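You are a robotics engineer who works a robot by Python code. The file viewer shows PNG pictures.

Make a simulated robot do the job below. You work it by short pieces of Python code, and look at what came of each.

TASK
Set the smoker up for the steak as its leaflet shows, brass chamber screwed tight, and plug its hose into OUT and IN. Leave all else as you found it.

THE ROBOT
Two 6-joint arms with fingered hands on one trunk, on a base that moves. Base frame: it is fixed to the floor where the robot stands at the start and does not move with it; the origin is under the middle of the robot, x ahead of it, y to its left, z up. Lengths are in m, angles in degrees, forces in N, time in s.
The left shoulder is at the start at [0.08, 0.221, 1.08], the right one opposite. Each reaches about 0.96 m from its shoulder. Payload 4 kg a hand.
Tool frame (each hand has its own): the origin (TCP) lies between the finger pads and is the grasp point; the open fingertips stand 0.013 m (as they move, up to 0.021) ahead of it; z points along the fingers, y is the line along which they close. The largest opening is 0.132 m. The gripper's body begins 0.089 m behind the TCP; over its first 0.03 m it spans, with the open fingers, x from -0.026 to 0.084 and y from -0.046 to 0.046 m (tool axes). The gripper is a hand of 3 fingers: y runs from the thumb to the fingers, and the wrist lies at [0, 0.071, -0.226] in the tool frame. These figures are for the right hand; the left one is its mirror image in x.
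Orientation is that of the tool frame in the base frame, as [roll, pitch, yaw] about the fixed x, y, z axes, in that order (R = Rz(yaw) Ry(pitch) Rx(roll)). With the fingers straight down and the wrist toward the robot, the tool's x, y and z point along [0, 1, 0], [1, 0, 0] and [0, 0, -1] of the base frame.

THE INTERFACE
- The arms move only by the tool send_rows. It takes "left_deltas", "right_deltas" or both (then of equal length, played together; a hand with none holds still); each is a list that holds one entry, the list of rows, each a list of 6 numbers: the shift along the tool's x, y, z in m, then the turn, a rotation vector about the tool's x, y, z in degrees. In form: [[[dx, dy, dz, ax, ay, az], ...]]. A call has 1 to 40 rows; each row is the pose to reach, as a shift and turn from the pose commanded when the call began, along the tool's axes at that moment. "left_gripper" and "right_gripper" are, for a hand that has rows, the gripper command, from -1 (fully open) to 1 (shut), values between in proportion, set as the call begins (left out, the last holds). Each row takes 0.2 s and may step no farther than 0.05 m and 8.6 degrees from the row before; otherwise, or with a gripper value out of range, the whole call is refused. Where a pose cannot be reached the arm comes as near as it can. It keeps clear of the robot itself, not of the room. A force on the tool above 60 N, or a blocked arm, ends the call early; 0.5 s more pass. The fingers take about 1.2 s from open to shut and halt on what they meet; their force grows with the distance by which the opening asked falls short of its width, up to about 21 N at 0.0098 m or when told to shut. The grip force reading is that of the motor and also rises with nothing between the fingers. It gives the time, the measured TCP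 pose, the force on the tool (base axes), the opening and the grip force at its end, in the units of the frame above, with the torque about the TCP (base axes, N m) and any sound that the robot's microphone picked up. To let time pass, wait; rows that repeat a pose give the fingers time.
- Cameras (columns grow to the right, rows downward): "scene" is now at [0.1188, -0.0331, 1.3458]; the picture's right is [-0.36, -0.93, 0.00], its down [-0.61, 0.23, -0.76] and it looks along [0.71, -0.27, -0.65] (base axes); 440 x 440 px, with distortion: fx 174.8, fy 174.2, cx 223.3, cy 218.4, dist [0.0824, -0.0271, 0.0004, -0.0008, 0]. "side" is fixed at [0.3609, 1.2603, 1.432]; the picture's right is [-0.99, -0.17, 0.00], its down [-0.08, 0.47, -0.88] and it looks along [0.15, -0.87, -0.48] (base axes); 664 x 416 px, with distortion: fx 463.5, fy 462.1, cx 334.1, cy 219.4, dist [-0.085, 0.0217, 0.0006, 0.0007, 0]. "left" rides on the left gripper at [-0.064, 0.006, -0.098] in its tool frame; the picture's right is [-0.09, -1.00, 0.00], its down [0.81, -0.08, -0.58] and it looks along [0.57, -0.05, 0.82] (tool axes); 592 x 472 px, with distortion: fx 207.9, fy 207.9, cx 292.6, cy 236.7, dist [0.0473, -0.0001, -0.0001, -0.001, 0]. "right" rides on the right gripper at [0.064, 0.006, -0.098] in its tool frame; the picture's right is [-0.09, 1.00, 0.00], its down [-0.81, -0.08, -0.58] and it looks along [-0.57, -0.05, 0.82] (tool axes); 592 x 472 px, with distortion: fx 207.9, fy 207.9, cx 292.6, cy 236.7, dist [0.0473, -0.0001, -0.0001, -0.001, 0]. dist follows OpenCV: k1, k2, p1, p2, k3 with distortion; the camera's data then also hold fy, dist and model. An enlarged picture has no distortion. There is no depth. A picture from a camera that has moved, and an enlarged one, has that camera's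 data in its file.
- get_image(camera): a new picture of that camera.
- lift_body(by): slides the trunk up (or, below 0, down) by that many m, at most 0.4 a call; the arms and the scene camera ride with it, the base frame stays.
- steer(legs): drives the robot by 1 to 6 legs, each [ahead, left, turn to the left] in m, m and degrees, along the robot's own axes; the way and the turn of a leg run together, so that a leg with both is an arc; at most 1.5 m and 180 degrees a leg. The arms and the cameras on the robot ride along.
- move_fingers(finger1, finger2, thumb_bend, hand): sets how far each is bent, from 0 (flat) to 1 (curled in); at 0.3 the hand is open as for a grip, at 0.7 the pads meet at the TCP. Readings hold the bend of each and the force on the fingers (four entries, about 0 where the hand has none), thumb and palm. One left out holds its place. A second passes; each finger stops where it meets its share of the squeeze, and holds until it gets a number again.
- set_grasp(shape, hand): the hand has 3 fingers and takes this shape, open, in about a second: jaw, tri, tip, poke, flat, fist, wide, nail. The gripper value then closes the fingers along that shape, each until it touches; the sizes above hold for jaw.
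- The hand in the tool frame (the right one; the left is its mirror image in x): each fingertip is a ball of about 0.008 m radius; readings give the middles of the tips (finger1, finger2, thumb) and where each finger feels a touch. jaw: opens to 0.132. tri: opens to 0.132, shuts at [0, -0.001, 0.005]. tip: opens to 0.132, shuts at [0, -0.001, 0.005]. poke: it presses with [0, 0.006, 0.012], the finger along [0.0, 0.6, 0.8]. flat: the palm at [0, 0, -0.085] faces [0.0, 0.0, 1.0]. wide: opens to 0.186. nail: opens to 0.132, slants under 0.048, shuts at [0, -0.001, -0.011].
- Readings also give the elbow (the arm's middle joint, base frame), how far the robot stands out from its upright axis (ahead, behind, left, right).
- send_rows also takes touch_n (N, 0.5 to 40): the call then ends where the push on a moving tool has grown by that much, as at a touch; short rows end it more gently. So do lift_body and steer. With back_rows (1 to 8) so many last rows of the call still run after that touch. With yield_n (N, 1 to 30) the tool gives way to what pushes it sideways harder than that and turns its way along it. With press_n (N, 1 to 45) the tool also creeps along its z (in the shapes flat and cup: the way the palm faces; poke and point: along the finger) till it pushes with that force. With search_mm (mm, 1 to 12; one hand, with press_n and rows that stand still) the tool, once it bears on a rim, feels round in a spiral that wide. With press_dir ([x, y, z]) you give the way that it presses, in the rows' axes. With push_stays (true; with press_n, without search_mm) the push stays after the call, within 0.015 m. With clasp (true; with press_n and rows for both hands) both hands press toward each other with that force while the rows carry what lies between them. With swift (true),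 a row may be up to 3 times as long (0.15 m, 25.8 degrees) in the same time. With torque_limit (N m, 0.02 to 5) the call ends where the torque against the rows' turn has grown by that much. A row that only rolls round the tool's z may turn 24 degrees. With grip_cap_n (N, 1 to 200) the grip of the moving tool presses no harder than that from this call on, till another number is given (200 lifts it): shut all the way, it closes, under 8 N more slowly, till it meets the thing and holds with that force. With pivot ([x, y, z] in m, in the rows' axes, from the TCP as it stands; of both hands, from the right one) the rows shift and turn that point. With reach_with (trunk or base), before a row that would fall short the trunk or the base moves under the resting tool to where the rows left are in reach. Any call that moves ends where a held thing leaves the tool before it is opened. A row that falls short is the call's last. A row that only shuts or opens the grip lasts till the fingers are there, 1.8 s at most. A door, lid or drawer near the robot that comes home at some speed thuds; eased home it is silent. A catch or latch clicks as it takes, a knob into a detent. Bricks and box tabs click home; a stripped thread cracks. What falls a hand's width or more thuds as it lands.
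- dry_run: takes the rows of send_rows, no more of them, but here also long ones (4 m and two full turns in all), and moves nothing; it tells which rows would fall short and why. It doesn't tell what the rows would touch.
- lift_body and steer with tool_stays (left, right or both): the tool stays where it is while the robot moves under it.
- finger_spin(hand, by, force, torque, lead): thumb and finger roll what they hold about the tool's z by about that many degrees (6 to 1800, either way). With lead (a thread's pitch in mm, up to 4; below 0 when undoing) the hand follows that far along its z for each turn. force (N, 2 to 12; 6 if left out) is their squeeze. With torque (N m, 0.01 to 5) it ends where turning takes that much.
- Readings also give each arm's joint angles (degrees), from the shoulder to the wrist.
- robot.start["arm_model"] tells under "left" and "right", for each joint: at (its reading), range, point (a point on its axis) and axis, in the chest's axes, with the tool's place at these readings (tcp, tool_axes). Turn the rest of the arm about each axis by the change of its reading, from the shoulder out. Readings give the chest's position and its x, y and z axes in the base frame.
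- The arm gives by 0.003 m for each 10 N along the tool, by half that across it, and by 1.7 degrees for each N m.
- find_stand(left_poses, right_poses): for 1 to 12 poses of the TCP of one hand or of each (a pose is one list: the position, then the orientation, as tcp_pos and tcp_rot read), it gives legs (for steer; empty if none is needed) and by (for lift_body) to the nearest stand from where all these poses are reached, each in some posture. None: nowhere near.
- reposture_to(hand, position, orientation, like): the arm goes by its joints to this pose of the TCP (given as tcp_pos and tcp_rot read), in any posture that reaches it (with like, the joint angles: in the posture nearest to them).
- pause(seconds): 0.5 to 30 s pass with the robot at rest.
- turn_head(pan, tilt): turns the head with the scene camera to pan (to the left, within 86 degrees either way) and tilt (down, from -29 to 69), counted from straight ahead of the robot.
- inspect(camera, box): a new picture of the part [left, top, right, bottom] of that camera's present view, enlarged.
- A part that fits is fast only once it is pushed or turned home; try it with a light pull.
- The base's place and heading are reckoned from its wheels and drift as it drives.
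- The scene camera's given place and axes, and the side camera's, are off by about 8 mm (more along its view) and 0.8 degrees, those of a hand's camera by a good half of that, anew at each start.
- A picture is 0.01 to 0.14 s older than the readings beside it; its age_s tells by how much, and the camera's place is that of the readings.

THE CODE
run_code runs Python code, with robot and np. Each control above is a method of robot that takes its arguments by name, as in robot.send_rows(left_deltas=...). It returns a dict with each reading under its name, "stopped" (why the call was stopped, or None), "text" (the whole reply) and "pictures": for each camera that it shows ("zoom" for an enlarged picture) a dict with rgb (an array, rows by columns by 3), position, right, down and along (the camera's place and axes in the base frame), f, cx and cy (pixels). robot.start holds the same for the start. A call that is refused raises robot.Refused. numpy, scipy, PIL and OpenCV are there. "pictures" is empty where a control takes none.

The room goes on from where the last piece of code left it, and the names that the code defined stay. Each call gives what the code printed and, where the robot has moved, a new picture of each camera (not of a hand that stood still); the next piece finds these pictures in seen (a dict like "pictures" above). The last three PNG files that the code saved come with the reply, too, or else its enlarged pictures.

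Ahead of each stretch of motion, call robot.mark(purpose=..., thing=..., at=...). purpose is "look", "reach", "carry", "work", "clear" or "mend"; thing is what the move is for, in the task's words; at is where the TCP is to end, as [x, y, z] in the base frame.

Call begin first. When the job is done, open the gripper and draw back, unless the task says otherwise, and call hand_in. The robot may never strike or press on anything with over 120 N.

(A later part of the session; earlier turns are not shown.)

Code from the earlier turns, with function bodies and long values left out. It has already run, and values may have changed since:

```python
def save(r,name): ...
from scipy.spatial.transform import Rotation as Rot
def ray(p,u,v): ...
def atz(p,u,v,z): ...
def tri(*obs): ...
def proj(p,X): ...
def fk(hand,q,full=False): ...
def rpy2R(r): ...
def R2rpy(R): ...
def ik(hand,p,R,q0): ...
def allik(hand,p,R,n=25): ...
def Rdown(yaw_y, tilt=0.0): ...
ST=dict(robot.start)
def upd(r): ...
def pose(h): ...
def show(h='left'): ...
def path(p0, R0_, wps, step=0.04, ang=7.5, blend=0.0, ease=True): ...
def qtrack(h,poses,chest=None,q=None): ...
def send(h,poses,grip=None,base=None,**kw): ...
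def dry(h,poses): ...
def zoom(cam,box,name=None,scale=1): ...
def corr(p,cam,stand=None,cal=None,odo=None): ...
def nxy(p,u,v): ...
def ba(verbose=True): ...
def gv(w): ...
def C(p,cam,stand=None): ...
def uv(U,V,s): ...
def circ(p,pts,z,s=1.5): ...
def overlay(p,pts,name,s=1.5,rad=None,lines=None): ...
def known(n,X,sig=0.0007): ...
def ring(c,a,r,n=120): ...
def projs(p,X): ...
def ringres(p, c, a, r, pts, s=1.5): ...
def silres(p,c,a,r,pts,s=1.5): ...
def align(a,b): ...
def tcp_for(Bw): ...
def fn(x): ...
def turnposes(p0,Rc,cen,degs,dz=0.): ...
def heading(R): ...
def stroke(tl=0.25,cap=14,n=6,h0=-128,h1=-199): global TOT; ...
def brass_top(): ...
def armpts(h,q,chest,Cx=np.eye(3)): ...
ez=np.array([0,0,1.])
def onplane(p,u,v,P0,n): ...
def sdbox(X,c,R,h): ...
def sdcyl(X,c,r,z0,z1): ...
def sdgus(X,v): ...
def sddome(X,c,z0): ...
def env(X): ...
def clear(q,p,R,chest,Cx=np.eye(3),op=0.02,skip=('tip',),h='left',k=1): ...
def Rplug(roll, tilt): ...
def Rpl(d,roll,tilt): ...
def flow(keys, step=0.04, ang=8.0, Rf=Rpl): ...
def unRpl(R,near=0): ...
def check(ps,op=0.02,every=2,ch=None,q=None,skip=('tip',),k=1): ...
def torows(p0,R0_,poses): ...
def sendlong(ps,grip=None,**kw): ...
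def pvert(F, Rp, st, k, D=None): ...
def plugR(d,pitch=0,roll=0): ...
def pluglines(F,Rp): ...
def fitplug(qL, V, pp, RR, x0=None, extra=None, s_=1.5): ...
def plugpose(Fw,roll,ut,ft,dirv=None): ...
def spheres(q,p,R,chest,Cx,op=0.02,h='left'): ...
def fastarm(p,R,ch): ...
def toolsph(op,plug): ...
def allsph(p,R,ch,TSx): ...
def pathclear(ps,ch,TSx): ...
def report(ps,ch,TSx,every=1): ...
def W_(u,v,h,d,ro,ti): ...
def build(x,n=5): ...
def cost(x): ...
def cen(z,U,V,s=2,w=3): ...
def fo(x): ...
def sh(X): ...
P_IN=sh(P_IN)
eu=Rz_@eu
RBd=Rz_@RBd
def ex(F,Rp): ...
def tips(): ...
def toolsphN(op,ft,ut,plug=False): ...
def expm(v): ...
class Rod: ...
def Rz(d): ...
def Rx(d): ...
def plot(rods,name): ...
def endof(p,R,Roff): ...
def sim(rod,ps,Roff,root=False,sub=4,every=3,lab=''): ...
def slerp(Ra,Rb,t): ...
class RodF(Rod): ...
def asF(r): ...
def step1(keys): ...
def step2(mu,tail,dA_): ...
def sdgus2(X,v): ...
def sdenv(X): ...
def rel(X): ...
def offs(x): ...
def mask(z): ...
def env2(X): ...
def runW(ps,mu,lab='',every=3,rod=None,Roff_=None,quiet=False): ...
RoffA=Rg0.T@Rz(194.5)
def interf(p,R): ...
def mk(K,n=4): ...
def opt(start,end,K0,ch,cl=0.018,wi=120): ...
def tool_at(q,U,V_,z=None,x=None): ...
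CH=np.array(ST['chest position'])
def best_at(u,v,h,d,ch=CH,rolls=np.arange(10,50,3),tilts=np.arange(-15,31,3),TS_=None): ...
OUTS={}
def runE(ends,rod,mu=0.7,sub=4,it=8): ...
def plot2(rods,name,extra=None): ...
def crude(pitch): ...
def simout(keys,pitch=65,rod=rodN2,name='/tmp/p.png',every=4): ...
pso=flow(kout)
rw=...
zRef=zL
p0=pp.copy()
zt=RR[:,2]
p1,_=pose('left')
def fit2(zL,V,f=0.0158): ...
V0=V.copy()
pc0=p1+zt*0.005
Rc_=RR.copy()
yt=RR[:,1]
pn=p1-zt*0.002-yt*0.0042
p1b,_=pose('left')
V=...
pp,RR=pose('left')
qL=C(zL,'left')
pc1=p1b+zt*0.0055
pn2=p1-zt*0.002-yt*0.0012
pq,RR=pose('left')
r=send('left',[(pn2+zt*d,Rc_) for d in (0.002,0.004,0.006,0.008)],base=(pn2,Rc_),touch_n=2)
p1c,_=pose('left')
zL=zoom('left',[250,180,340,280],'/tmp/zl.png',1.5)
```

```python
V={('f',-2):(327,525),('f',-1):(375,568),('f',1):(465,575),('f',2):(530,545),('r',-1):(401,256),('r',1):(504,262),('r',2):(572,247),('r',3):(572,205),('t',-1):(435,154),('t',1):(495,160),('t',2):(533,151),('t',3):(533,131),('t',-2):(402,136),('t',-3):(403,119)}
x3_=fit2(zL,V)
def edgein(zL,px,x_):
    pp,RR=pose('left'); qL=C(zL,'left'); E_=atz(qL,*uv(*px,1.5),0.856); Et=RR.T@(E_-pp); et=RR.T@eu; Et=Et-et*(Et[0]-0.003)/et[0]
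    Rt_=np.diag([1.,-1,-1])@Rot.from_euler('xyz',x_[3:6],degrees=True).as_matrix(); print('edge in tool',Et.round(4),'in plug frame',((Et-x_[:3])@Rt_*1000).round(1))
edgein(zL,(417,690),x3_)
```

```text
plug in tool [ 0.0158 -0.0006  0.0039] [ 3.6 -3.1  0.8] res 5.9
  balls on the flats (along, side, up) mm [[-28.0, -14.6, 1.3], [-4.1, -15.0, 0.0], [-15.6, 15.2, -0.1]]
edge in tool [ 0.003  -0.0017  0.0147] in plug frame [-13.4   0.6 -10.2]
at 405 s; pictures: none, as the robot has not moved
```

```python
pp,RR=pose('left'); print('mount now',(RR.T@(np.array(zL['position'])-pp)).round(4),'ref',(Rc_.T@(np.array(zRef['position'])-p0)).round(4))
MOUNT=np.array([-0.064,0.006,-0.098])
def toolpose(z,RR): return np.array(z['position'])-RR@MOUNT
def fit3(z,V,RR,f=0.0158,quiet=False):
    pp=toolpose(z,RR); qL=C(z,'left')
    x,F,Rp=fitplug(qL,V,pp,RR,x0=[0.016,0,0.007,0,0,0],extra=(lambda F,Rp:np.array([((RR.T@(F-pp))[0]-f)*1e5])) if f else None)
    Rt_=np.diag([1.,-1,-1])@Rot.from_euler('xyz',x[3:6],degrees=True).as_matrix(); c_=x[:3].copy(); c_[1]=0
    print('  balls on the flats (along, side, up) mm',[((np.array(t_)-c_)@Rt_*1000).round(1).tolist() for t_ in ([-0.012,0.015,0.005],[0.012,0.015,0.005],[0,-0.015,0.0038])]); return x,F,Rp
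for f_ in (0.0158,None):
    fit3(zRef,V0,Rc_,f_); x3_,F,Rp=fit3(zL,V,RR,f_)
x3_,F,Rp=fit3(zL,V,RR)
pt=toolpose(zL,RR); print('tcp by picture',(Rc_.T@(pt-p1)).round(4))
E_=atz(C(zL,'left'),*uv(417,690,1.5),0.856); E_=E_-eu*((E_-F)@eu+0.013); print('edge in plug frame',((E_-F)@Rp*1000).round(1))
```

```text
mount now [-0.0635  0.0069 -0.0982] ref [-0.0644  0.0048 -0.0988]
plug in tool [ 0.0158 -0.0017  0.0063] [ 2.4 -1.2  0.6] res 4.6
  balls on the flats (along, side, up) mm [[-27.9, -14.6, 2.5], [-3.9, -14.9, 2.0], [-15.6, 15.3, 2.2]]
plug in tool [ 0.0158 -0.0016  0.0046] [ 3.7 -3.8  0.8] res 5.1
  balls on the flats (along, side, up) mm [[-28.0, -14.5, 2.4], [-4.0, -14.9, 0.8], [-15.5, 15.3, 0.8]]
plug in tool [ 0.0166 -0.0018  0.0071] [ 2.5 -2.3  0.6] res 4.1
  balls on the flats (along, side, up) mm [[-28.6, -14.6, 4.0], [-4.6, -14.8, 3.0], [-16.3, 15.3, 3.3]]
plug in tool [ 0.0167 -0.0017  0.0056] [ 3.9 -5.3  0.7] res 5.0
  balls on the flats (along, side, up) mm [[-28.8, -14.4, 4.3], [-4.9, -14.8, 2.1], [-16.3, 15.4, 2.3]]
plug in tool [ 0.0158 -0.0016  0.0046] [ 3.7 -3.8  0.8] res 5.1
  balls on the flats (along, side, up) mm [[-28.0, -14.5, 2.4], [-4.0, -14.9, 0.8], [-15.5, 15.3, 0.8]]
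tcp by picture [-0.0003 -0.0003  0.0003]
edge in plug frame [-13.    0.6  -9.5]
at 405 s; pictures: none, as the robot has not moved
```

```python
pb_=toolpose(zL,RR)
r=send('left',[(p1c,Rc_)]*1+[(p1c+zt*d-yt*d*0.2,Rc_) for d in (0.002,0.0035,0.0042,0.0042,0.0042)],base=(p1c,Rc_),grip=1,grip_cap_n=3); p2,RR=pose('left'); print('depth',(Rc_.T@(p2-pb_)).round(4),'F',(RR.T@np.array(ST['left_wrist_force'])).round(1)); tips()
pc2=p1c+zt*0.0042-yt*0.0042*0.2
zL=zoom('left',[250,180,340,280],'/tmp/zl.png',1.5); print((Rc_.T@(toolpose(zL,RR)-pb_)).round(4))
```

```text
t 406.6 stop None | left p [0.8072, -0.4625, 0.8682] r [157.9, 3.2, 0.6] F [-1.0, 0.9, 6.5] T [-0.01, -0.05, -0.02] open 0.0131 grip 2.7 q [-27.6, 12.9, 0.0, 64.3, -14.2, -88.6, -60.1]
depth [-0.002  -0.0011  0.0026] F [-1.4  1.6 -6.3]
[1.9, 2.7, 0.0, 0.0, 4.0, 0.0]
[-0.0121, 0.0142, 0.0054] [ 0.0023 -0.0067  0.    ]
[0.0118, 0.0134, 0.0043] [-0.001  -0.0063  0.0009]
[-0.0002, -0.0161, 0.0043] [0.0001 0.007  0.0001]
[-0.0017 -0.0018  0.0016]
at 407 s; pictures: scene, side, zl.png
```

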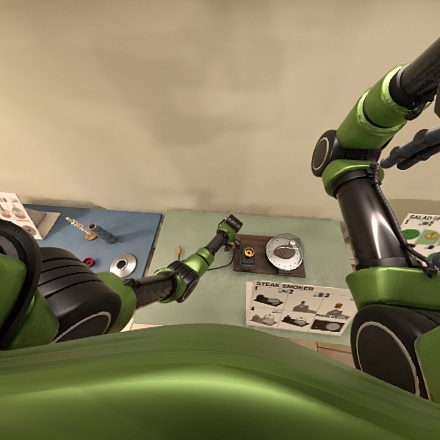

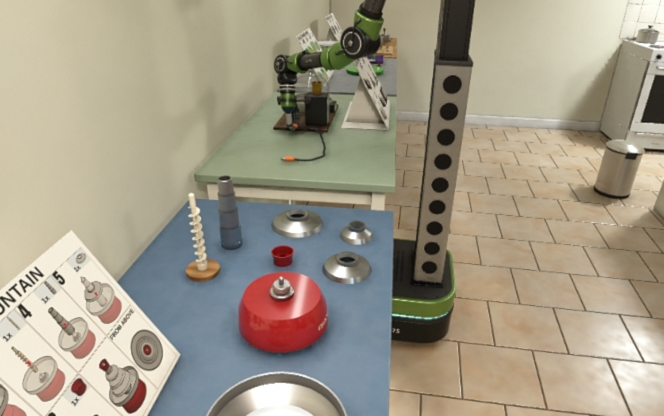

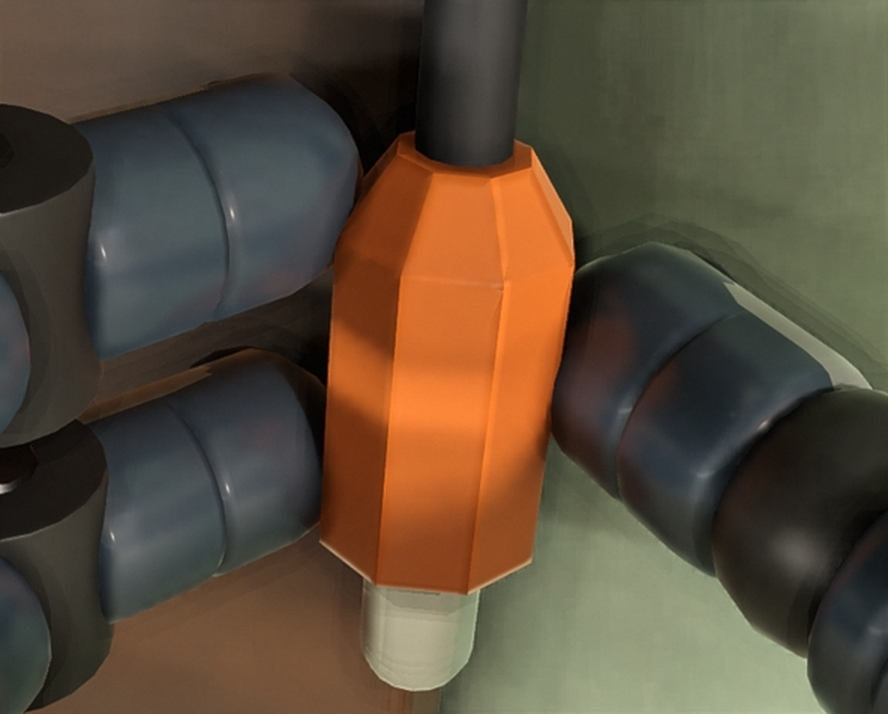

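```python
V={('f',-2):(321,542),('f',-1):(376,586),('f',1):(468,594),('f',2):(533,561),('r',-1):(399,276),('r',1):(503,284),('r',2):(574,266),('r',-2):(335,250),('r',3):(573,222),('t',-1):(433,172),('t',1):(494,178),('t',2):(531,168),('t',3):(531,146),('t',-2):(398,153),('t',-3):(400,135)}
for f_ in (0.0158,0.0164,0.017,None): x4_,F,Rp=fit3(zL,V,RR,f_)
zS=zoom('side',[265,105,305,135],'/tmp/zs.png',2)
```

```text
plug in tool [ 0.0158 -0.0014  0.0025] [ 3.  -2.2  1. ] res 5.2
  balls on the flats (along, side, up) mm [[-28.1, -14.6, -0.7], [-4.2, -15.0, -1.6], [-15.6, 15.2, -1.5]]
plug in tool [ 0.0164 -0.0015  0.0031] [ 3.1 -3.1  0.9] res 4.2
  balls on the flats (along, side, up) mm [[-28.7, -14.5, 0.4], [-4.7, -15.0, -0.9], [-16.2, 15.3, -0.7]]
plug in tool [ 0.017  -0.0016  0.0037] [ 3.2 -4.   0.9] res 4.1
  balls on the flats (along, side, up) mm [[-29.3, -14.5, 1.6], [-5.3, -14.9, -0.1], [-16.7, 15.3, 0.2]]
plug in tool [ 0.0168 -0.0016  0.0035] [ 3.2 -3.7  0.9] res 4.1
  balls on the flats (along, side, up) mm [[-29.1, -14.5, 1.2], [-5.2, -15.0, -0.3], [-16.6, 15.3, -0.0]]
at 407 s; pictures: zs.png
```

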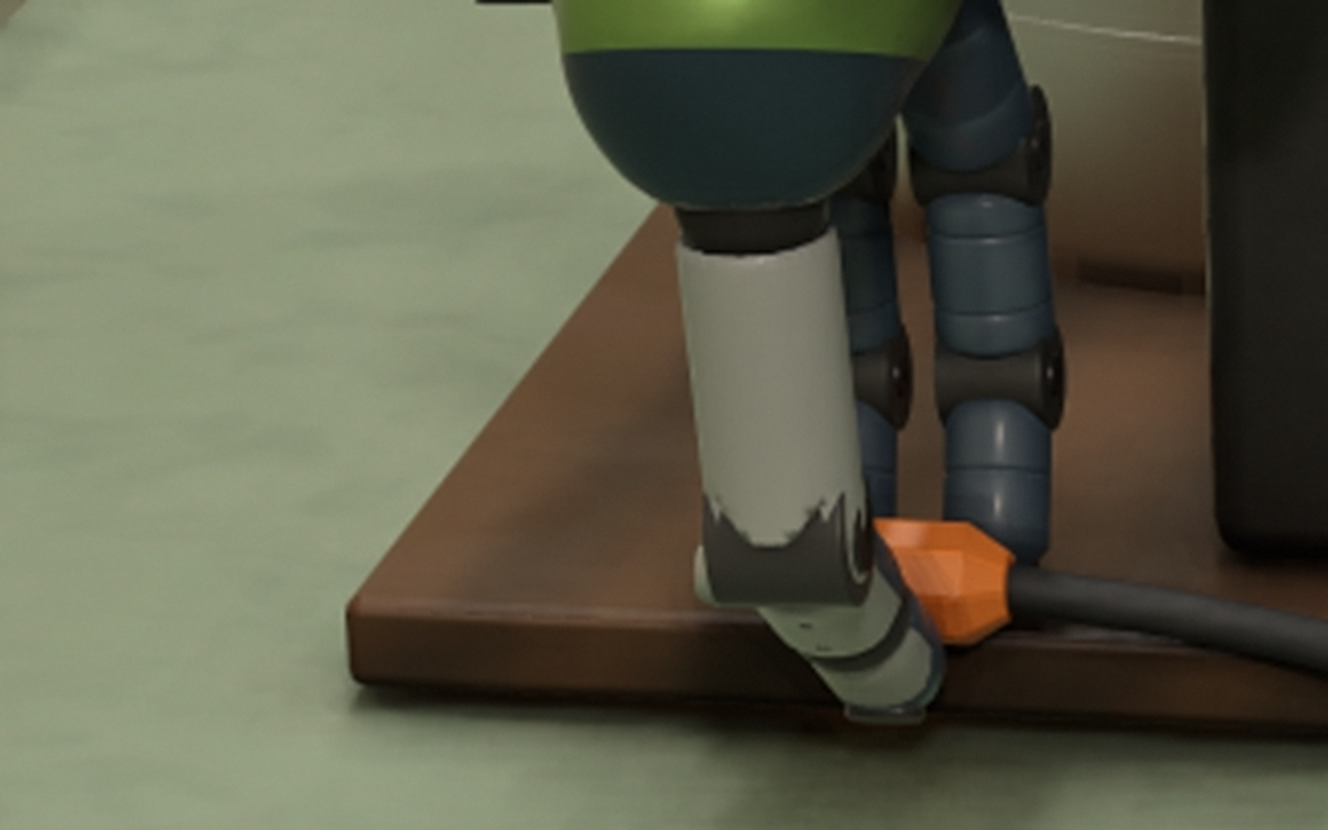

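```python
pu=p1c+zt*0.0025-yt*0.0005
r=send('left',[(pu,Rc_)]*5,base=(pc2,Rc_),grip=1,grip_cap_n=200); tips()
robot.mark(purpose='carry',thing='hose plug to IN',at=(P_IN-eu*0.016+ez*0.004).round(4).tolist())
pup=pu-zt*0.012
r=send('left',[(pu-zt*0.005,Rc_),(pup,Rc_)],base=(pu,Rc_)); tips()
zL=zoom('left',[250,180,340,280],'/tmp/zl.png',1.5)
```

```text
t 407.7 stop None | left p [0.8084, -0.4625, 0.8671] r [157.9, 3.2, 0.6] F [0.3, -0.1, 0.9] T [0.0, 0.02, -0.02] open 0.0143 grip 20.9 q [-27.6, 12.8, 0.0, 64.3, -14.2, -88.5, -60.2]
[9.2, 9.9, 0.0, 0.0, 19.0, 0.0]
[-0.0128, 0.0133, 0.0059] [ 0.0036 -0.0054 -0.0019]
[0.0123, 0.0129, 0.0057] [-0.0013 -0.0049 -0.0014]
[-0.001, -0.015, 0.0036] [0.0009 0.0063 0.0002]
t 408.6 stop None | left p [0.8073, -0.4584, 0.8787] r [157.9, 3.2, 0.6] F [0.3, 0.9, 0.0] T [-0.02, -0.03, -0.01] open 0.0143 grip 20.8 q [-27.2, 12.0, 0.0, 67.4, -14.2, -90.6, -61.1]
[9.1, 9.7, 0.1, 0.0, 19.1, 0.0]
[-0.0128, 0.0133, 0.0059] [ 0.0028 -0.0053 -0.0023]
[0.0123, 0.0129, 0.0057] [-0.0006 -0.0044 -0.0018]
[-0.001, -0.015, 0.0036] [ 0.0013  0.0061 -0.0006]
at 409 s; pictures: scene, left, side, zl.png
```

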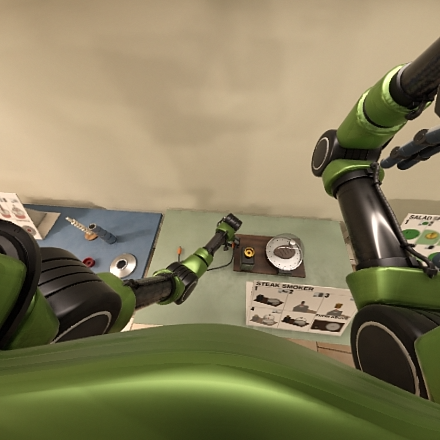

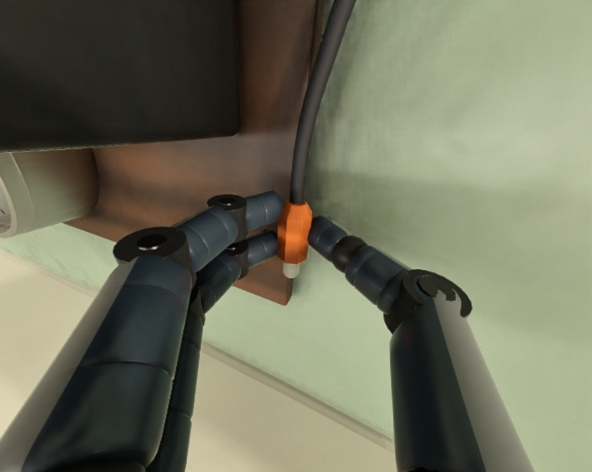

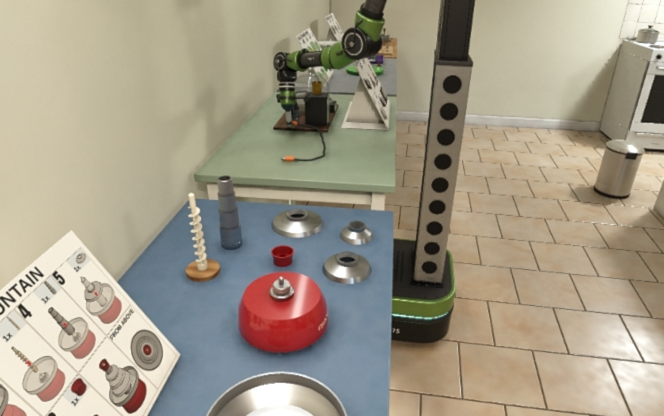

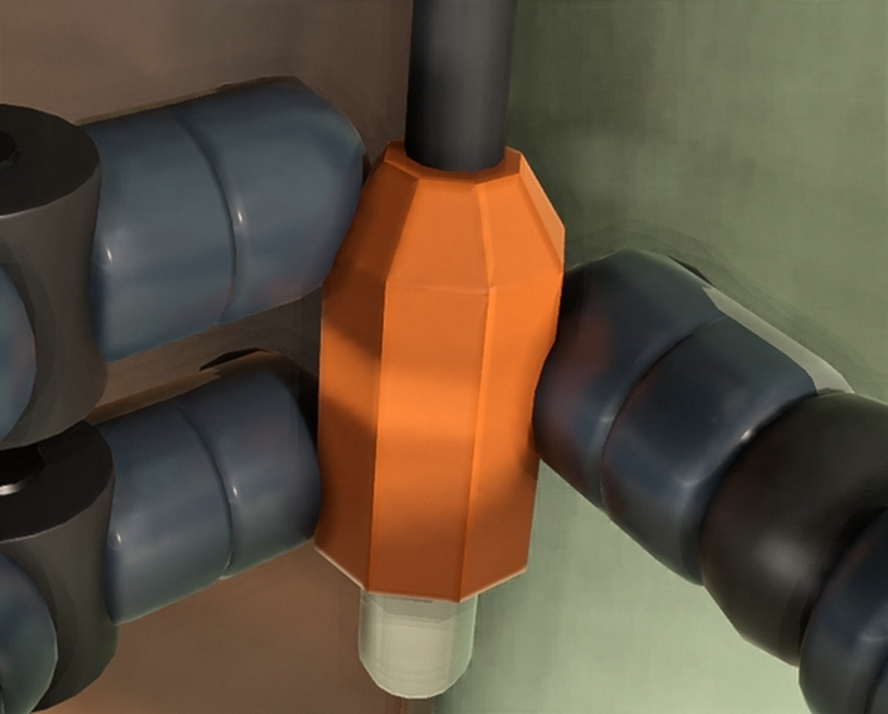

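```python
pp,RR=pose('left'); zHold=zL
V={('f',-2):(314,546),('f',-1):(367,594),('f',1):(459,602),('f',2):(527,570),('r',-1):(386,283),('r',1):(490,290),('r',2):(563,274),('r',3):(564,227),('t',-1):(416,177),('t',1):(477,183),('t',2):(519,174),('t',3):(522,153),('t',-2):(386,159),('t',-3):(389,143)}
for f_ in (0.016,0.0166,None): x5_,F,Rp=fit3(zL,V,RR,f_)
x5_,F,Rp=fit3(zL,V,RR,0.0165)
print(ST['left_touch'])
zS=zoom('side',[265,105,305,135],'/tmp/zs.png',2)
```

```text
plug in tool [ 0.016  -0.0011  0.0019] [ 5.1 -2.5  1.7] res 6.0
  balls on the flats (along, side, up) mm [[-28.5, -14.3, -0.6], [-4.6, -15.1, -1.6], [-15.6, 15.3, -2.6]]
plug in tool [ 0.0166 -0.0012  0.0025] [ 5.1 -3.4  1.7] res 4.7
  balls on the flats (along, side, up) mm [[-29.1, -14.2, 0.5], [-5.2, -15.0, -0.8], [-16.2, 15.4, -1.7]]
plug in tool [ 0.0172 -0.0013  0.0031] [ 5.2 -4.3  1.7] res 4.3
  balls on the flats (along, side, up) mm [[-29.7, -14.1, 1.6], [-5.7, -14.9, -0.1], [-16.8, 15.5, -0.8]]
plug in tool [ 0.0165 -0.0012  0.0024] [ 5.1 -3.3  1.7] res 4.9
  balls on the flats (along, side, up) mm [[-29.0, -14.2, 0.3], [-5.1, -15.0, -1.0], [-16.1, 15.4, -1.8]]
[[-0.01, 0.008, 0.0036], [0.0117, 0.0085, 0.0039], [0.0003, -0.0089, 0.003]]
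at 409 s; pictures: zs.png
```

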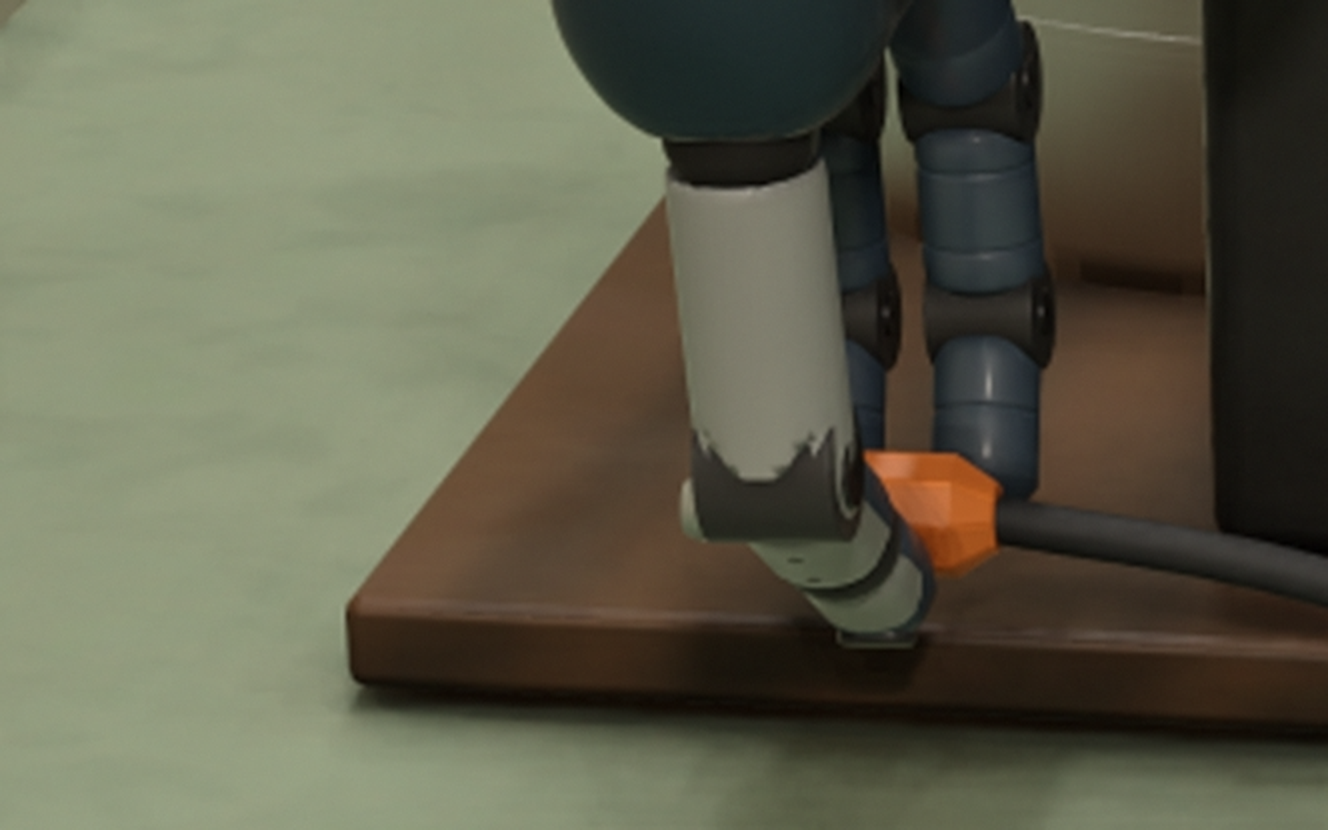

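```python
ftA=np.array([0.0166,-0.0012,0.0025]); Rt_=np.diag([1.,-1,-1])@Rot.from_euler('xyz',[5.1,-3.4,1.7],degrees=True).as_matrix(); utA=Rt_[:,0]; TSx=toolsph(0.017,True)
e1=endof(pp,RR,RoffA); t_,R_=crude(57); el=(pso[-1][0]+pso[-1][1]@t_,pso[-1][1]@R_); eP=endof(np.array([0.757,-0.349,0.8535]),Rpl(1.6,0,0),RoffA)
def between(a,b,n): return [(a[0]+(b[0]-a[0])*t,slerp(a[1],b[1],t)) for t in np.arange(1,n+1)/n]
rodH,_,_=runE([el]+between(el,eP,5)+[eP]*2+between(eP,e1,5),rw,mu=0.8); print('B',rodH.P[-2:].round(3))
KA=[[*pp,*unRpl(RR,0)],[0.785,-0.425,0.908,2,24,3],[0.735,-0.40,0.96,2,30,3],[0.675,-0.42,1.0,2,36,4],W_(-0.028,0.26,0.145,2,39,5),W_(-0.022,0.185,0.16,-1,41,7),W_(-0.012,0.11,0.15,-5,39,12)]
psA=flow(KA); rtop2,lg,outsA=runW(psA,0.9,'A',every=4,rod=rodH,Roff_=RoffA); print('B',rtop2.P[-2:].round(3))
top_=(-0.012,0.11,0.15,-5,39,12)
routes={
'old':[top_,(-0.014,0.078,0.12,-6,35,17),(-0.026,0.06,0.085,-5,31,22),(-0.062,0.033,0.041,-3,27,25),(-0.055,0.011,0.016,-2,25,14),(-0.046,0.001,0.008,-2,24,9)],
'mid':[top_,(-0.018,0.06,0.125,-8,35,16),(-0.035,0.02,0.085,-9,29,20),(-0.055,0.0,0.045,-8,25,21),(-0.053,-0.003,0.018,-5,24,14),(-0.046,0.0,0.007,-2,24,9)],
'mid2':[top_,(-0.018,0.06,0.125,-10,34,15),(-0.032,0.015,0.085,-14,27,17),(-0.048,-0.008,0.045,-13,23,17),(-0.050,-0.008,0.018,-8,23,12),(-0.046,0.0,0.007,-2,23,8)],
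}
for nm,Kx in routes.items():
    ps=flow([W_(*k) for k in Kx],step=0.025,ang=7)
    Dm,j6,D,en,sn=pathclear(ps,CH,TSx); m=Dm.min(2)
    print(nm,len(ps),'clear',m.min(0).round(3),[en[k] for k in m.argmin(0)],'j6',j6.max().round())
    rw_,lg,outs=runW(ps,0.9,nm,rod=rtop2,Roff_=RoffA,quiet=True); OUTS[nm]=(rw_,lg,outs); print('  pitch',lg[:,1].round(),'z at rib',lg[-1,5].round(3),'B',rw_.P[-2:].round(3).tolist())
```

```text
B [[ 0.728 -0.117  0.848]
 [ 0.77  -0.096  0.85 ]]
A 0 [0.129 0.287 0.012] [ 2. 23.  3.] M [-0. -0.  1.] at rib [ 0.78  -0.446  0.885  0.212]
A 4 [0.027 0.326 0.109] [ 2. 34.  4.] M [-1. 10. 20.] at rib [ 0.677 -0.411  0.983  0.229]
A 8 [-0.024  0.205  0.158] [ 0. 41.  6.] M [-0. 10. 23.] at rib [ 0.631 -0.533  1.033  0.108]
A 11 [-0.012  0.11   0.15 ] [-5. 39. 12.] M [-1. 13. 18.] at rib [ 0.647 -0.625  1.026  0.039]
B [[ 0.654 -0.318  0.847]
 [ 0.695 -0.295  0.853]]
old 10 clear [0.022 0.024 0.025 0.024 0.03  0.024 0.022 0.021 0.021 0.015] ['brass', 'leaf', 'brass', 'brass', 'leaf', 'leaf', 'dome', 'dome', 'dome', 'block'] j6 110.0
  pitch [ 12.  13.  13.   1. -25. -51. -59. -55. -49. -42.] z at rib 0.928 B [[0.662, -0.359, 0.859], [0.695, -0.329, 0.843]]
mid 10 clear [0.022 0.022 0.022 0.021 0.023 0.022 0.014 0.009 0.014 0.015] ['leaf', 'leaf', 'leaf', 'leaf', 'leaf', 'leaf', 'dome', 'dome', 'dome', 'block'] j6 110.0
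  pitch [ 13.  13.  13.   1. -12. -24. -33. -39. -39. -41.] z at rib 0.936 B [[0.659, -0.371, 0.865], [0.691, -0.345, 0.842]]
mid2 11 clear [0.022 0.022 0.022 0.022 0.023 0.024 0.023 0.009 0.008 0.014 0.012] ['leaf', 'leaf', 'leaf', 'leaf', 'leaf', 'leaf', 'leaf', 'dome', 'dome', 'dome', 'leaf'] j6 110.0
  pitch [ 13.  14.  14.   8.  -2. -11. -18. -27. -36. -39. -38.] z at rib 0.932 B [[0.659, -0.369, 0.863], [0.691, -0.343, 0.842]]
at 409 s; pictures: none, as the robot has not moved
```

```python
KAll=KA+[W_(*k) for k in [(-0.018,0.06,0.125,-8,35,16),(-0.036,0.02,0.085,-9,29,20),(-0.058,0.002,0.046,-8,25,19.5),(-0.054,-0.002,0.018,-5,24,13),(-0.046,0.0,0.006,-2,24,8)]]
ps=flow(KAll,step=0.034,ang=7); Dm,j6,D,en,sn=pathclear(ps,CH,TSx); m=Dm.min(2); print(len(ps),m.min(0).round(3),[en[k] for k in m.argmin(0)],j6.max())
r=dry('left',ps)
if 'every row is in reach' in r['text'] and m.min()>0.0095:
    r=send('left',ps); tips(); pcmd,Rcmd=ps[-1]
    zL=zoom('left',[250,195,340,295],'/tmp/zl.png',1.5); zS=zoom('side',[290,55,390,150],'/tmp/zs.png',1.5)
```

```text
21 [0.023 0.038 0.055 0.069 0.071 0.066 0.056 0.045 0.037 0.026 0.025 0.024 0.021 0.022 0.022 0.022 0.022 0.016 0.013 0.017 0.012] ['smoker', 'smoker', 'smoker', 'smoker', 'smoker', 'smoker', 'smoker', 'smoker', 'smoker', 'brass', 'brass', 'brass', 'leaf', 'leaf', 'leaf', 'leaf', 'leaf', 'leaf', 'dome', 'dome', 'leaf'] 110.2339746554844
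every row is in reach
left fingertips at the last pose, as now bent (base frame): [[0.625, -0.749, 0.886], [0.649, -0.751, 0.883], [0.638, -0.724, 0.875]]
t 414.7 stop None | left p [0.6387, -0.7366, 0.8832] r [155.8, 7.4, -5.4] F [0.6, -0.2, -0.2] T [0.01, 0.04, -0.02] open 0.013 grip 14.6 q [-62.6, 32.0, 0.0, 36.7, -2.5, -85.8, -33.0]
[8.2, 7.3, 0.0, 0.0, 14.9, 0.1]
[-0.0112, 0.0118, 0.0052] [ 0.003  -0.004  -0.0008]
[0.0117, 0.0111, 0.0045] [-0.0008 -0.0039 -0.0005]
[-0.001, -0.015, 0.0036] [0.0011 0.0065 0.0007]
at 415 s; pictures: scene, left, side, zl.png, zs.png
```

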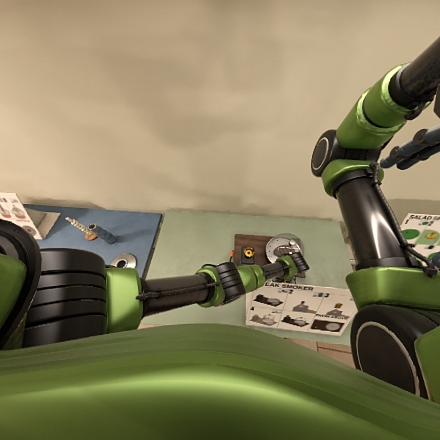

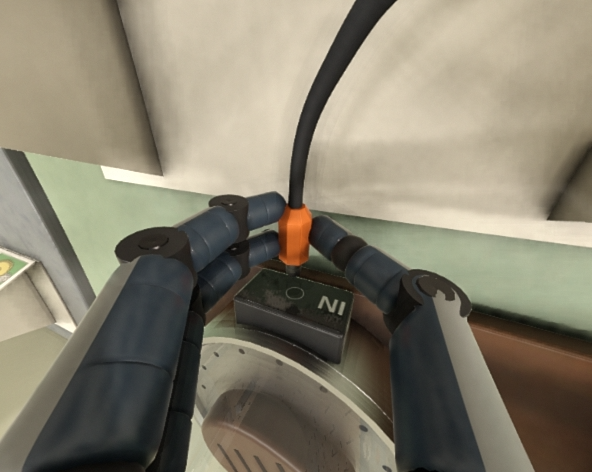

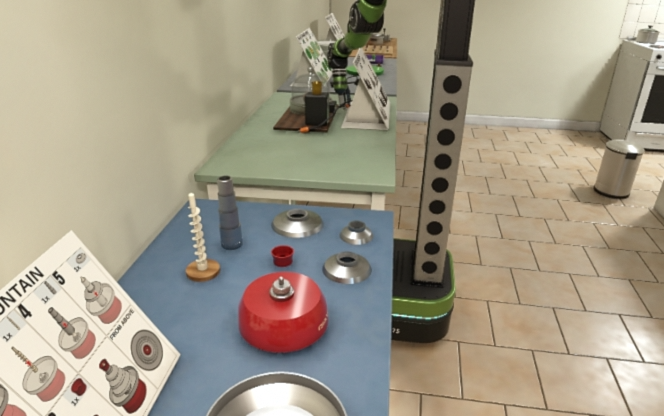

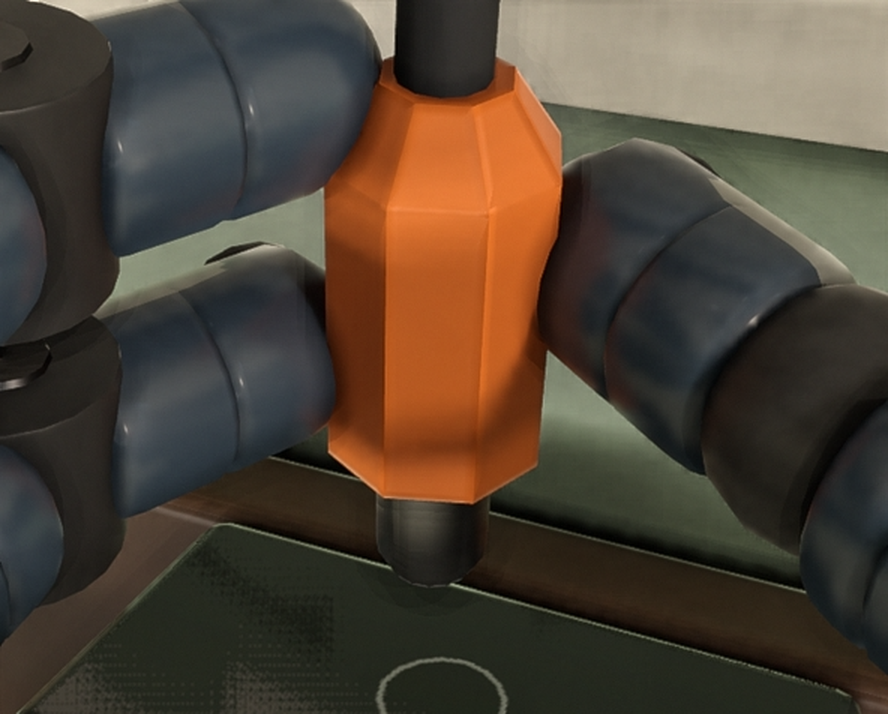

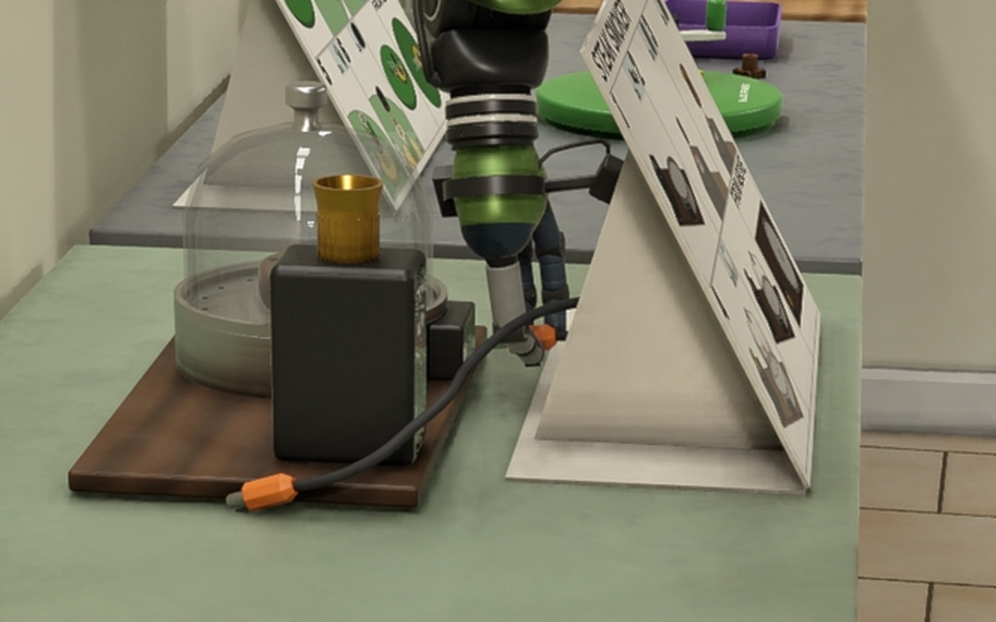

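```python
pp,RR=pose('left'); qL=C(zL,'left')
V={('f',-2):(329,452),('f',-1):(383,497),('f',1):(473,503),('f',2):(537,465),('r',-1):(386,209),('r',1):(490,212),('r',2):(561,184),('r',3):(561,136),('t',-1):(412,103),('t',1):(473,105),('t',2):(514,91),('t',3):(515,67),('t',-2):(379,85),('t',-3):(382,62)}
x6_,F,Rp=fit3(zL,V,RR,None); x6_,F,Rp=fit3(zL,V,RR,x6_[0]-0.0005)
def onwall(q,u,v,P0):
    o,d=ray(q,u,v); return o+d*((P0-o)@eu)/(d@eu)
ring_=onwall(qL,*uv(442,699,1.5),P_IN); print('ring uvh',((ring_-P_IN)@RBd).round(4))
print('face uvh',((F-P_IN)@RBd).round(4),'tip',((F+Rp[:,0]*0.014-P_IN)@RBd).round(4),'axis',(Rp[:,0]@RBd).round(3))
print('tool by pic',((toolpose(zL,RR)-P_IN)@RBd).round(4),'by reading',((pp-P_IN)@RBd).round(4))
```

```text
plug in tool [ 0.019  -0.002   0.0048] [ 3.4 -0.5  3.9] res 3.0
  balls on the flats (along, side, up) mm [[-32.0, -12.8, 0.9], [-8.0, -14.5, 0.8], [-17.9, 16.3, 0.2]]
plug in tool [ 0.0185 -0.002   0.0043] [3.3 0.2 3.9] res 3.9
  balls on the flats (along, side, up) mm [[-31.5, -12.9, -0.0], [-7.5, -14.5, 0.2], [-17.5, 16.2, -0.5]]
ring uvh [ 0.     -0.0008 -0.0007]
face uvh [-0.0278 -0.0019 -0.0003] tip [-0.014  -0.0029 -0.0026] axis [ 0.985 -0.073 -0.159]
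tool by pic [-0.0454  0.0005  0.0068] by reading [-0.0447  0.0012  0.0064]
at 415 s; pictures: none, as the robot has not moved
```

```python
pt=toolpose(zL,RR); tipT=RR.T@(F+Rp[:,0]*0.014-pt); axT=RR.T@Rp[:,0]
def tp_(u,d,ro,ti,dv=0,dh=0):
    R_=Rpl(d,ro,ti); return ring_+RBd@np.array([u,dv,dh])-R_@tipT,R_
psI=[tp_(-0.0105,-1,24,6.2,-0.0008,-0.0004),tp_(-0.006,0,24,4.3,0,0.0004),tp_(-0.003,0.5,24,3.4,0,0.0004)]
psJ=[tp_(u,0.8,24,ti,0,0.0003) for u,ti in ((-0.001,3.0),(0.002,2.6),(0.005,2.1),(0.008,1.6),(0.011,1.2),(0.013,1.0))]
Dm,j6,D,en,sn=pathclear(psI+psJ,CH,toolsph(0.017,False)); Dm2=np.delete(Dm,en.index('block'),0); m=Dm2.min(2); print(m.min(0).round(3),[[e for e in en if e!='block'][k] for k in m.argmin(0)],D.max(),[(R_@axT@RBd).round(2) for p_,R_ in (psI[-1],psJ[-1])])
if m.min()>0.001:
    robot.mark(purpose='work',thing='hose plug into IN',at=psJ[-1][0].round(4).tolist())
    off_=pt-pcmd; print('offset',off_.round(4))
    r=send('left',psI,base=(pt,RR),touch_n=4); tips()
    zL=zoom('left',[250,195,340,295],'/tmp/zl.png',1.5)
```

```text
[0.009 0.006 0.005 0.005 0.006 0.007 0.008 0.009 0.01 ] ['leaf', 'leaf', 'leaf', 'leaf', 'leaf', 'leaf', 'leaf', 'leaf', 'leaf'] 0.700781396360414 [array([ 1.  ,  0.  , -0.08]), array([ 1.  ,  0.03, -0.05])]
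offset [0.0006 0.0005 0.0008]
t 416.3 stop None | left p [0.6486, -0.7359, 0.8836] r [156.1, 3.1, -1.0] F [0.1, 0.1, 0.3] T [-0.02, 0.01, -0.01] open 0.013 grip 15.3 q [-63.4, 29.8, 0.0, 40.9, -4.7, -86.3, -26.8]
[8.2, 7.4, 0.0, 0.0, 14.8, 0.0]
[-0.0112, 0.0118, 0.0052] [ 0.0028 -0.0041 -0.0008]
[0.0117, 0.0111, 0.0045] [-0.0012 -0.004  -0.0008]
[-0.001, -0.015, 0.0036] [0.0004 0.0056 0.    ]
at 416 s; pictures: scene, left, side, zl.png
```

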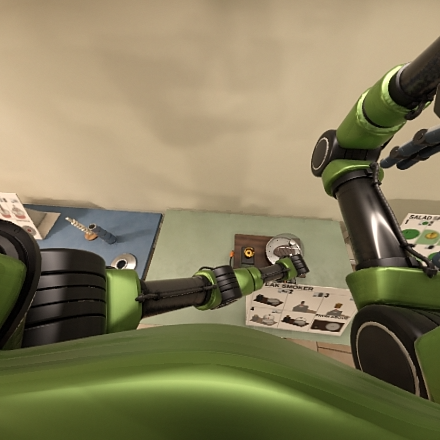

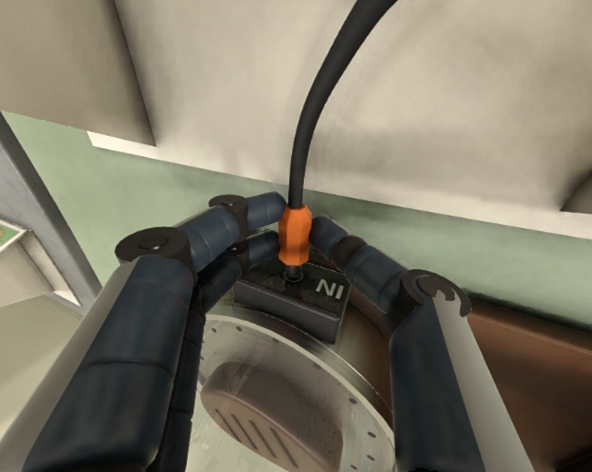

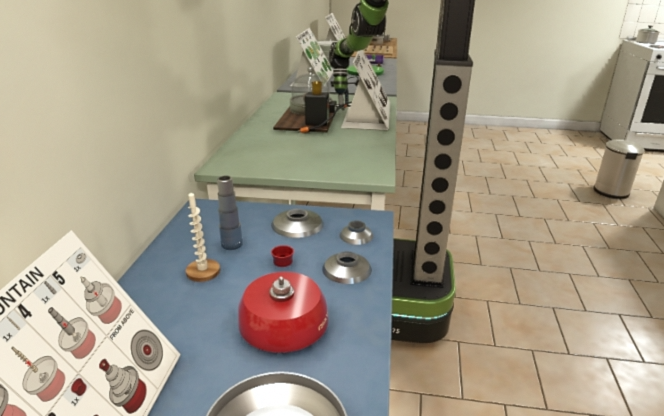

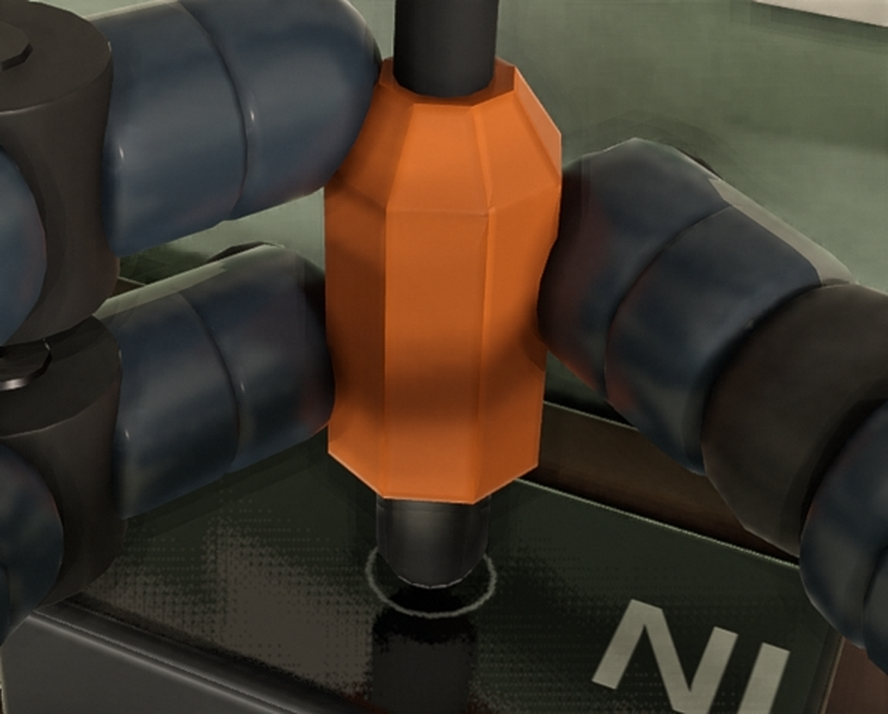

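```python
qL=C(zL,'left'); pp,RR=pose('left'); pt2=toolpose(zL,RR); ring2=onwall(qL,*uv(431,574,1.5),P_IN)
print('tip rel ring',((pt2+RR@tipT-ring2)@RBd).round(4))
def depth():
    p_,R_=pose('left'); return ((p_+R_@tipT-ring_)@RBd).round(4)
r=send('left',psJ,base=psI[-1],touch_n=6); print('tip',depth(),[l for l in r['text'].split('\n') if 'sound' in l.lower() or 'heard' in l.lower()]); tips()
zL=zoom('left',[250,195,340,295],'/tmp/zl.png',1.5)
```

```text
tip rel ring [-0.0032 -0.      0.0011]
t 418.3 stop stopped in row 6 (left hand): the force on the tool changed by as much as was asked; the commanded pose now lies on the row's line, as far along as the tool got | left p [0.66, -0.7356, 0.8809] r [156.2, 1.4, 0.2] F [-3.1, -0.1, -0.3] T [0.02, -0.01, -0.03] open 0.013 grip 21.0 q [-63.1, 30.6, 0.0, 39.2, -5.9, -84.8, -25.3]
tip [ 0.009   0.0018 -0.0011] []
[10.6, 9.5, 0.0, 0.1, 19.3, 0.1]
[-0.0112, 0.0118, 0.0052] [ 0.0017 -0.0037  0.0001]
[0.0117, 0.0111, 0.0045] [-0.0008 -0.0041  0.0005]
[-0.001, -0.015, 0.0036] [ 0.0011  0.0064 -0.0001]
at 418 s; pictures: scene, left, side, zl.png
```

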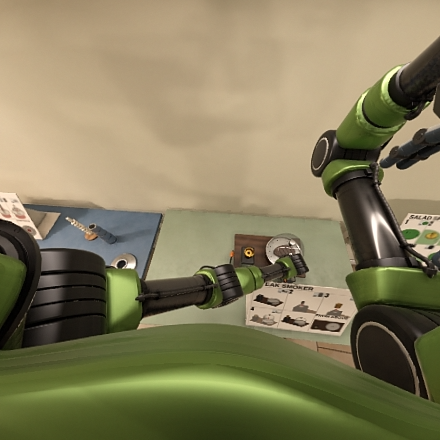

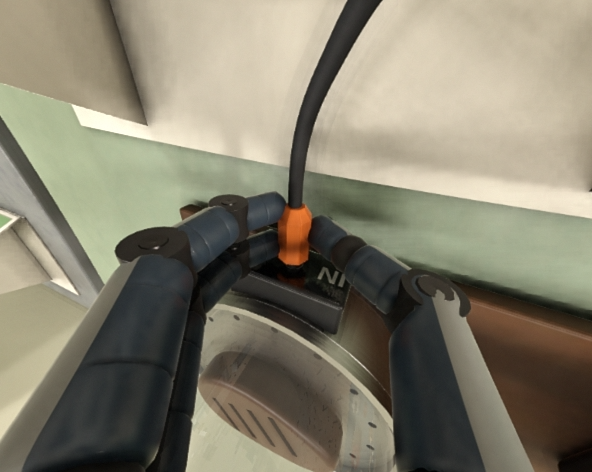

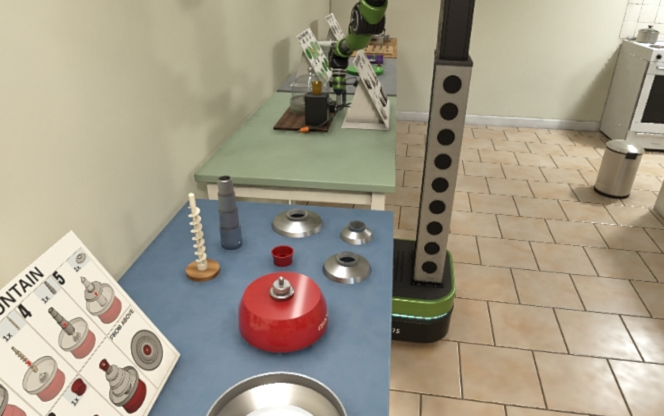

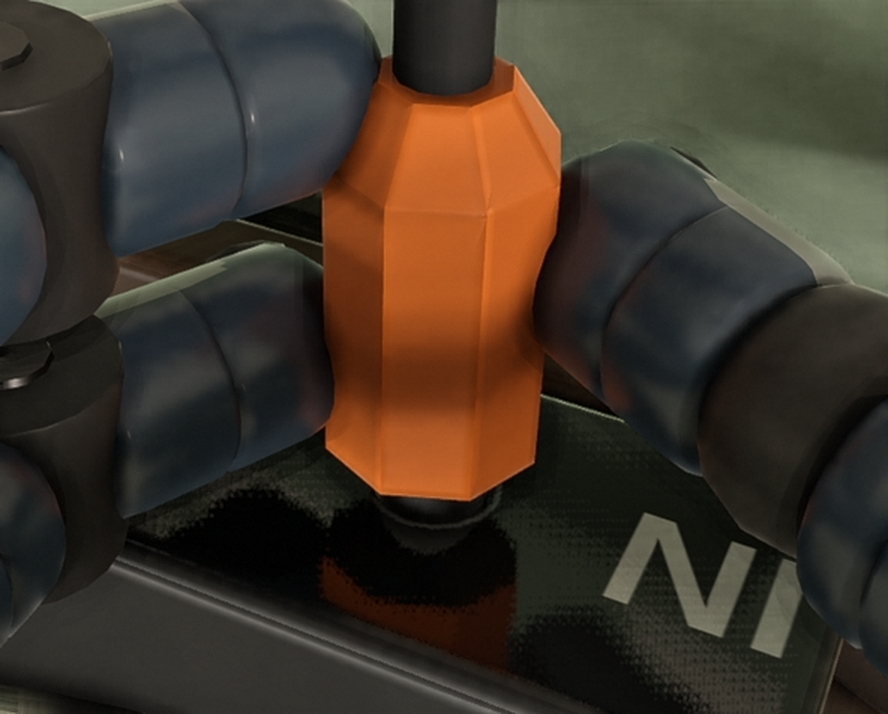

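```python
def heard(r): return [l for l in r['text'].split('\n') if any(k in l.lower() for k in ('sound','heard','click','snap','thud','pop'))]
pp,RR=pose('left')
r=send('left',[(pp+eu*d,RR) for d in (0.003,0.006,0.009,0.012,0.014,0.016)],touch_n=17); print('tip',depth(),heard(r)); tips()
zL=zoom('left',[250,195,340,295],'/tmp/zl.png',1.5); zS=zoom('side',[322,80,362,120],'/tmp/zs.png',2)
```

```text
t 420.2 stop stopped in row 6 (left hand): the force on the tool changed by as much as was asked; the commanded pose now lies on the row's line, as far along as the tool got | left p [0.668, -0.7371, 0.8806] r [156.2, 1.3, -0.1] F [-4.9, -0.6, -0.1] T [0.01, -0.05, -0.19] open 0.0129 grip 20.5 q [-62.5, 31.6, 0.0, 37.3, -6.4, -83.8, -25.9]
tip [ 0.0169 -0.0002 -0.0014] ['heard: snap']
[10.2, 13.6, 0.0, 0.1, 18.6, 0.0]
[-0.0119, 0.0136, 0.0047] [ 0.0032 -0.0054  0.    ]
[0.0117, 0.0126, 0.0056] [ 0.0014 -0.0023 -0.0026]
[-0.001, -0.015, 0.0036] [0.0003 0.0063 0.0007]
at 420 s; pictures: scene, left, side, zl.png, zs.png
```

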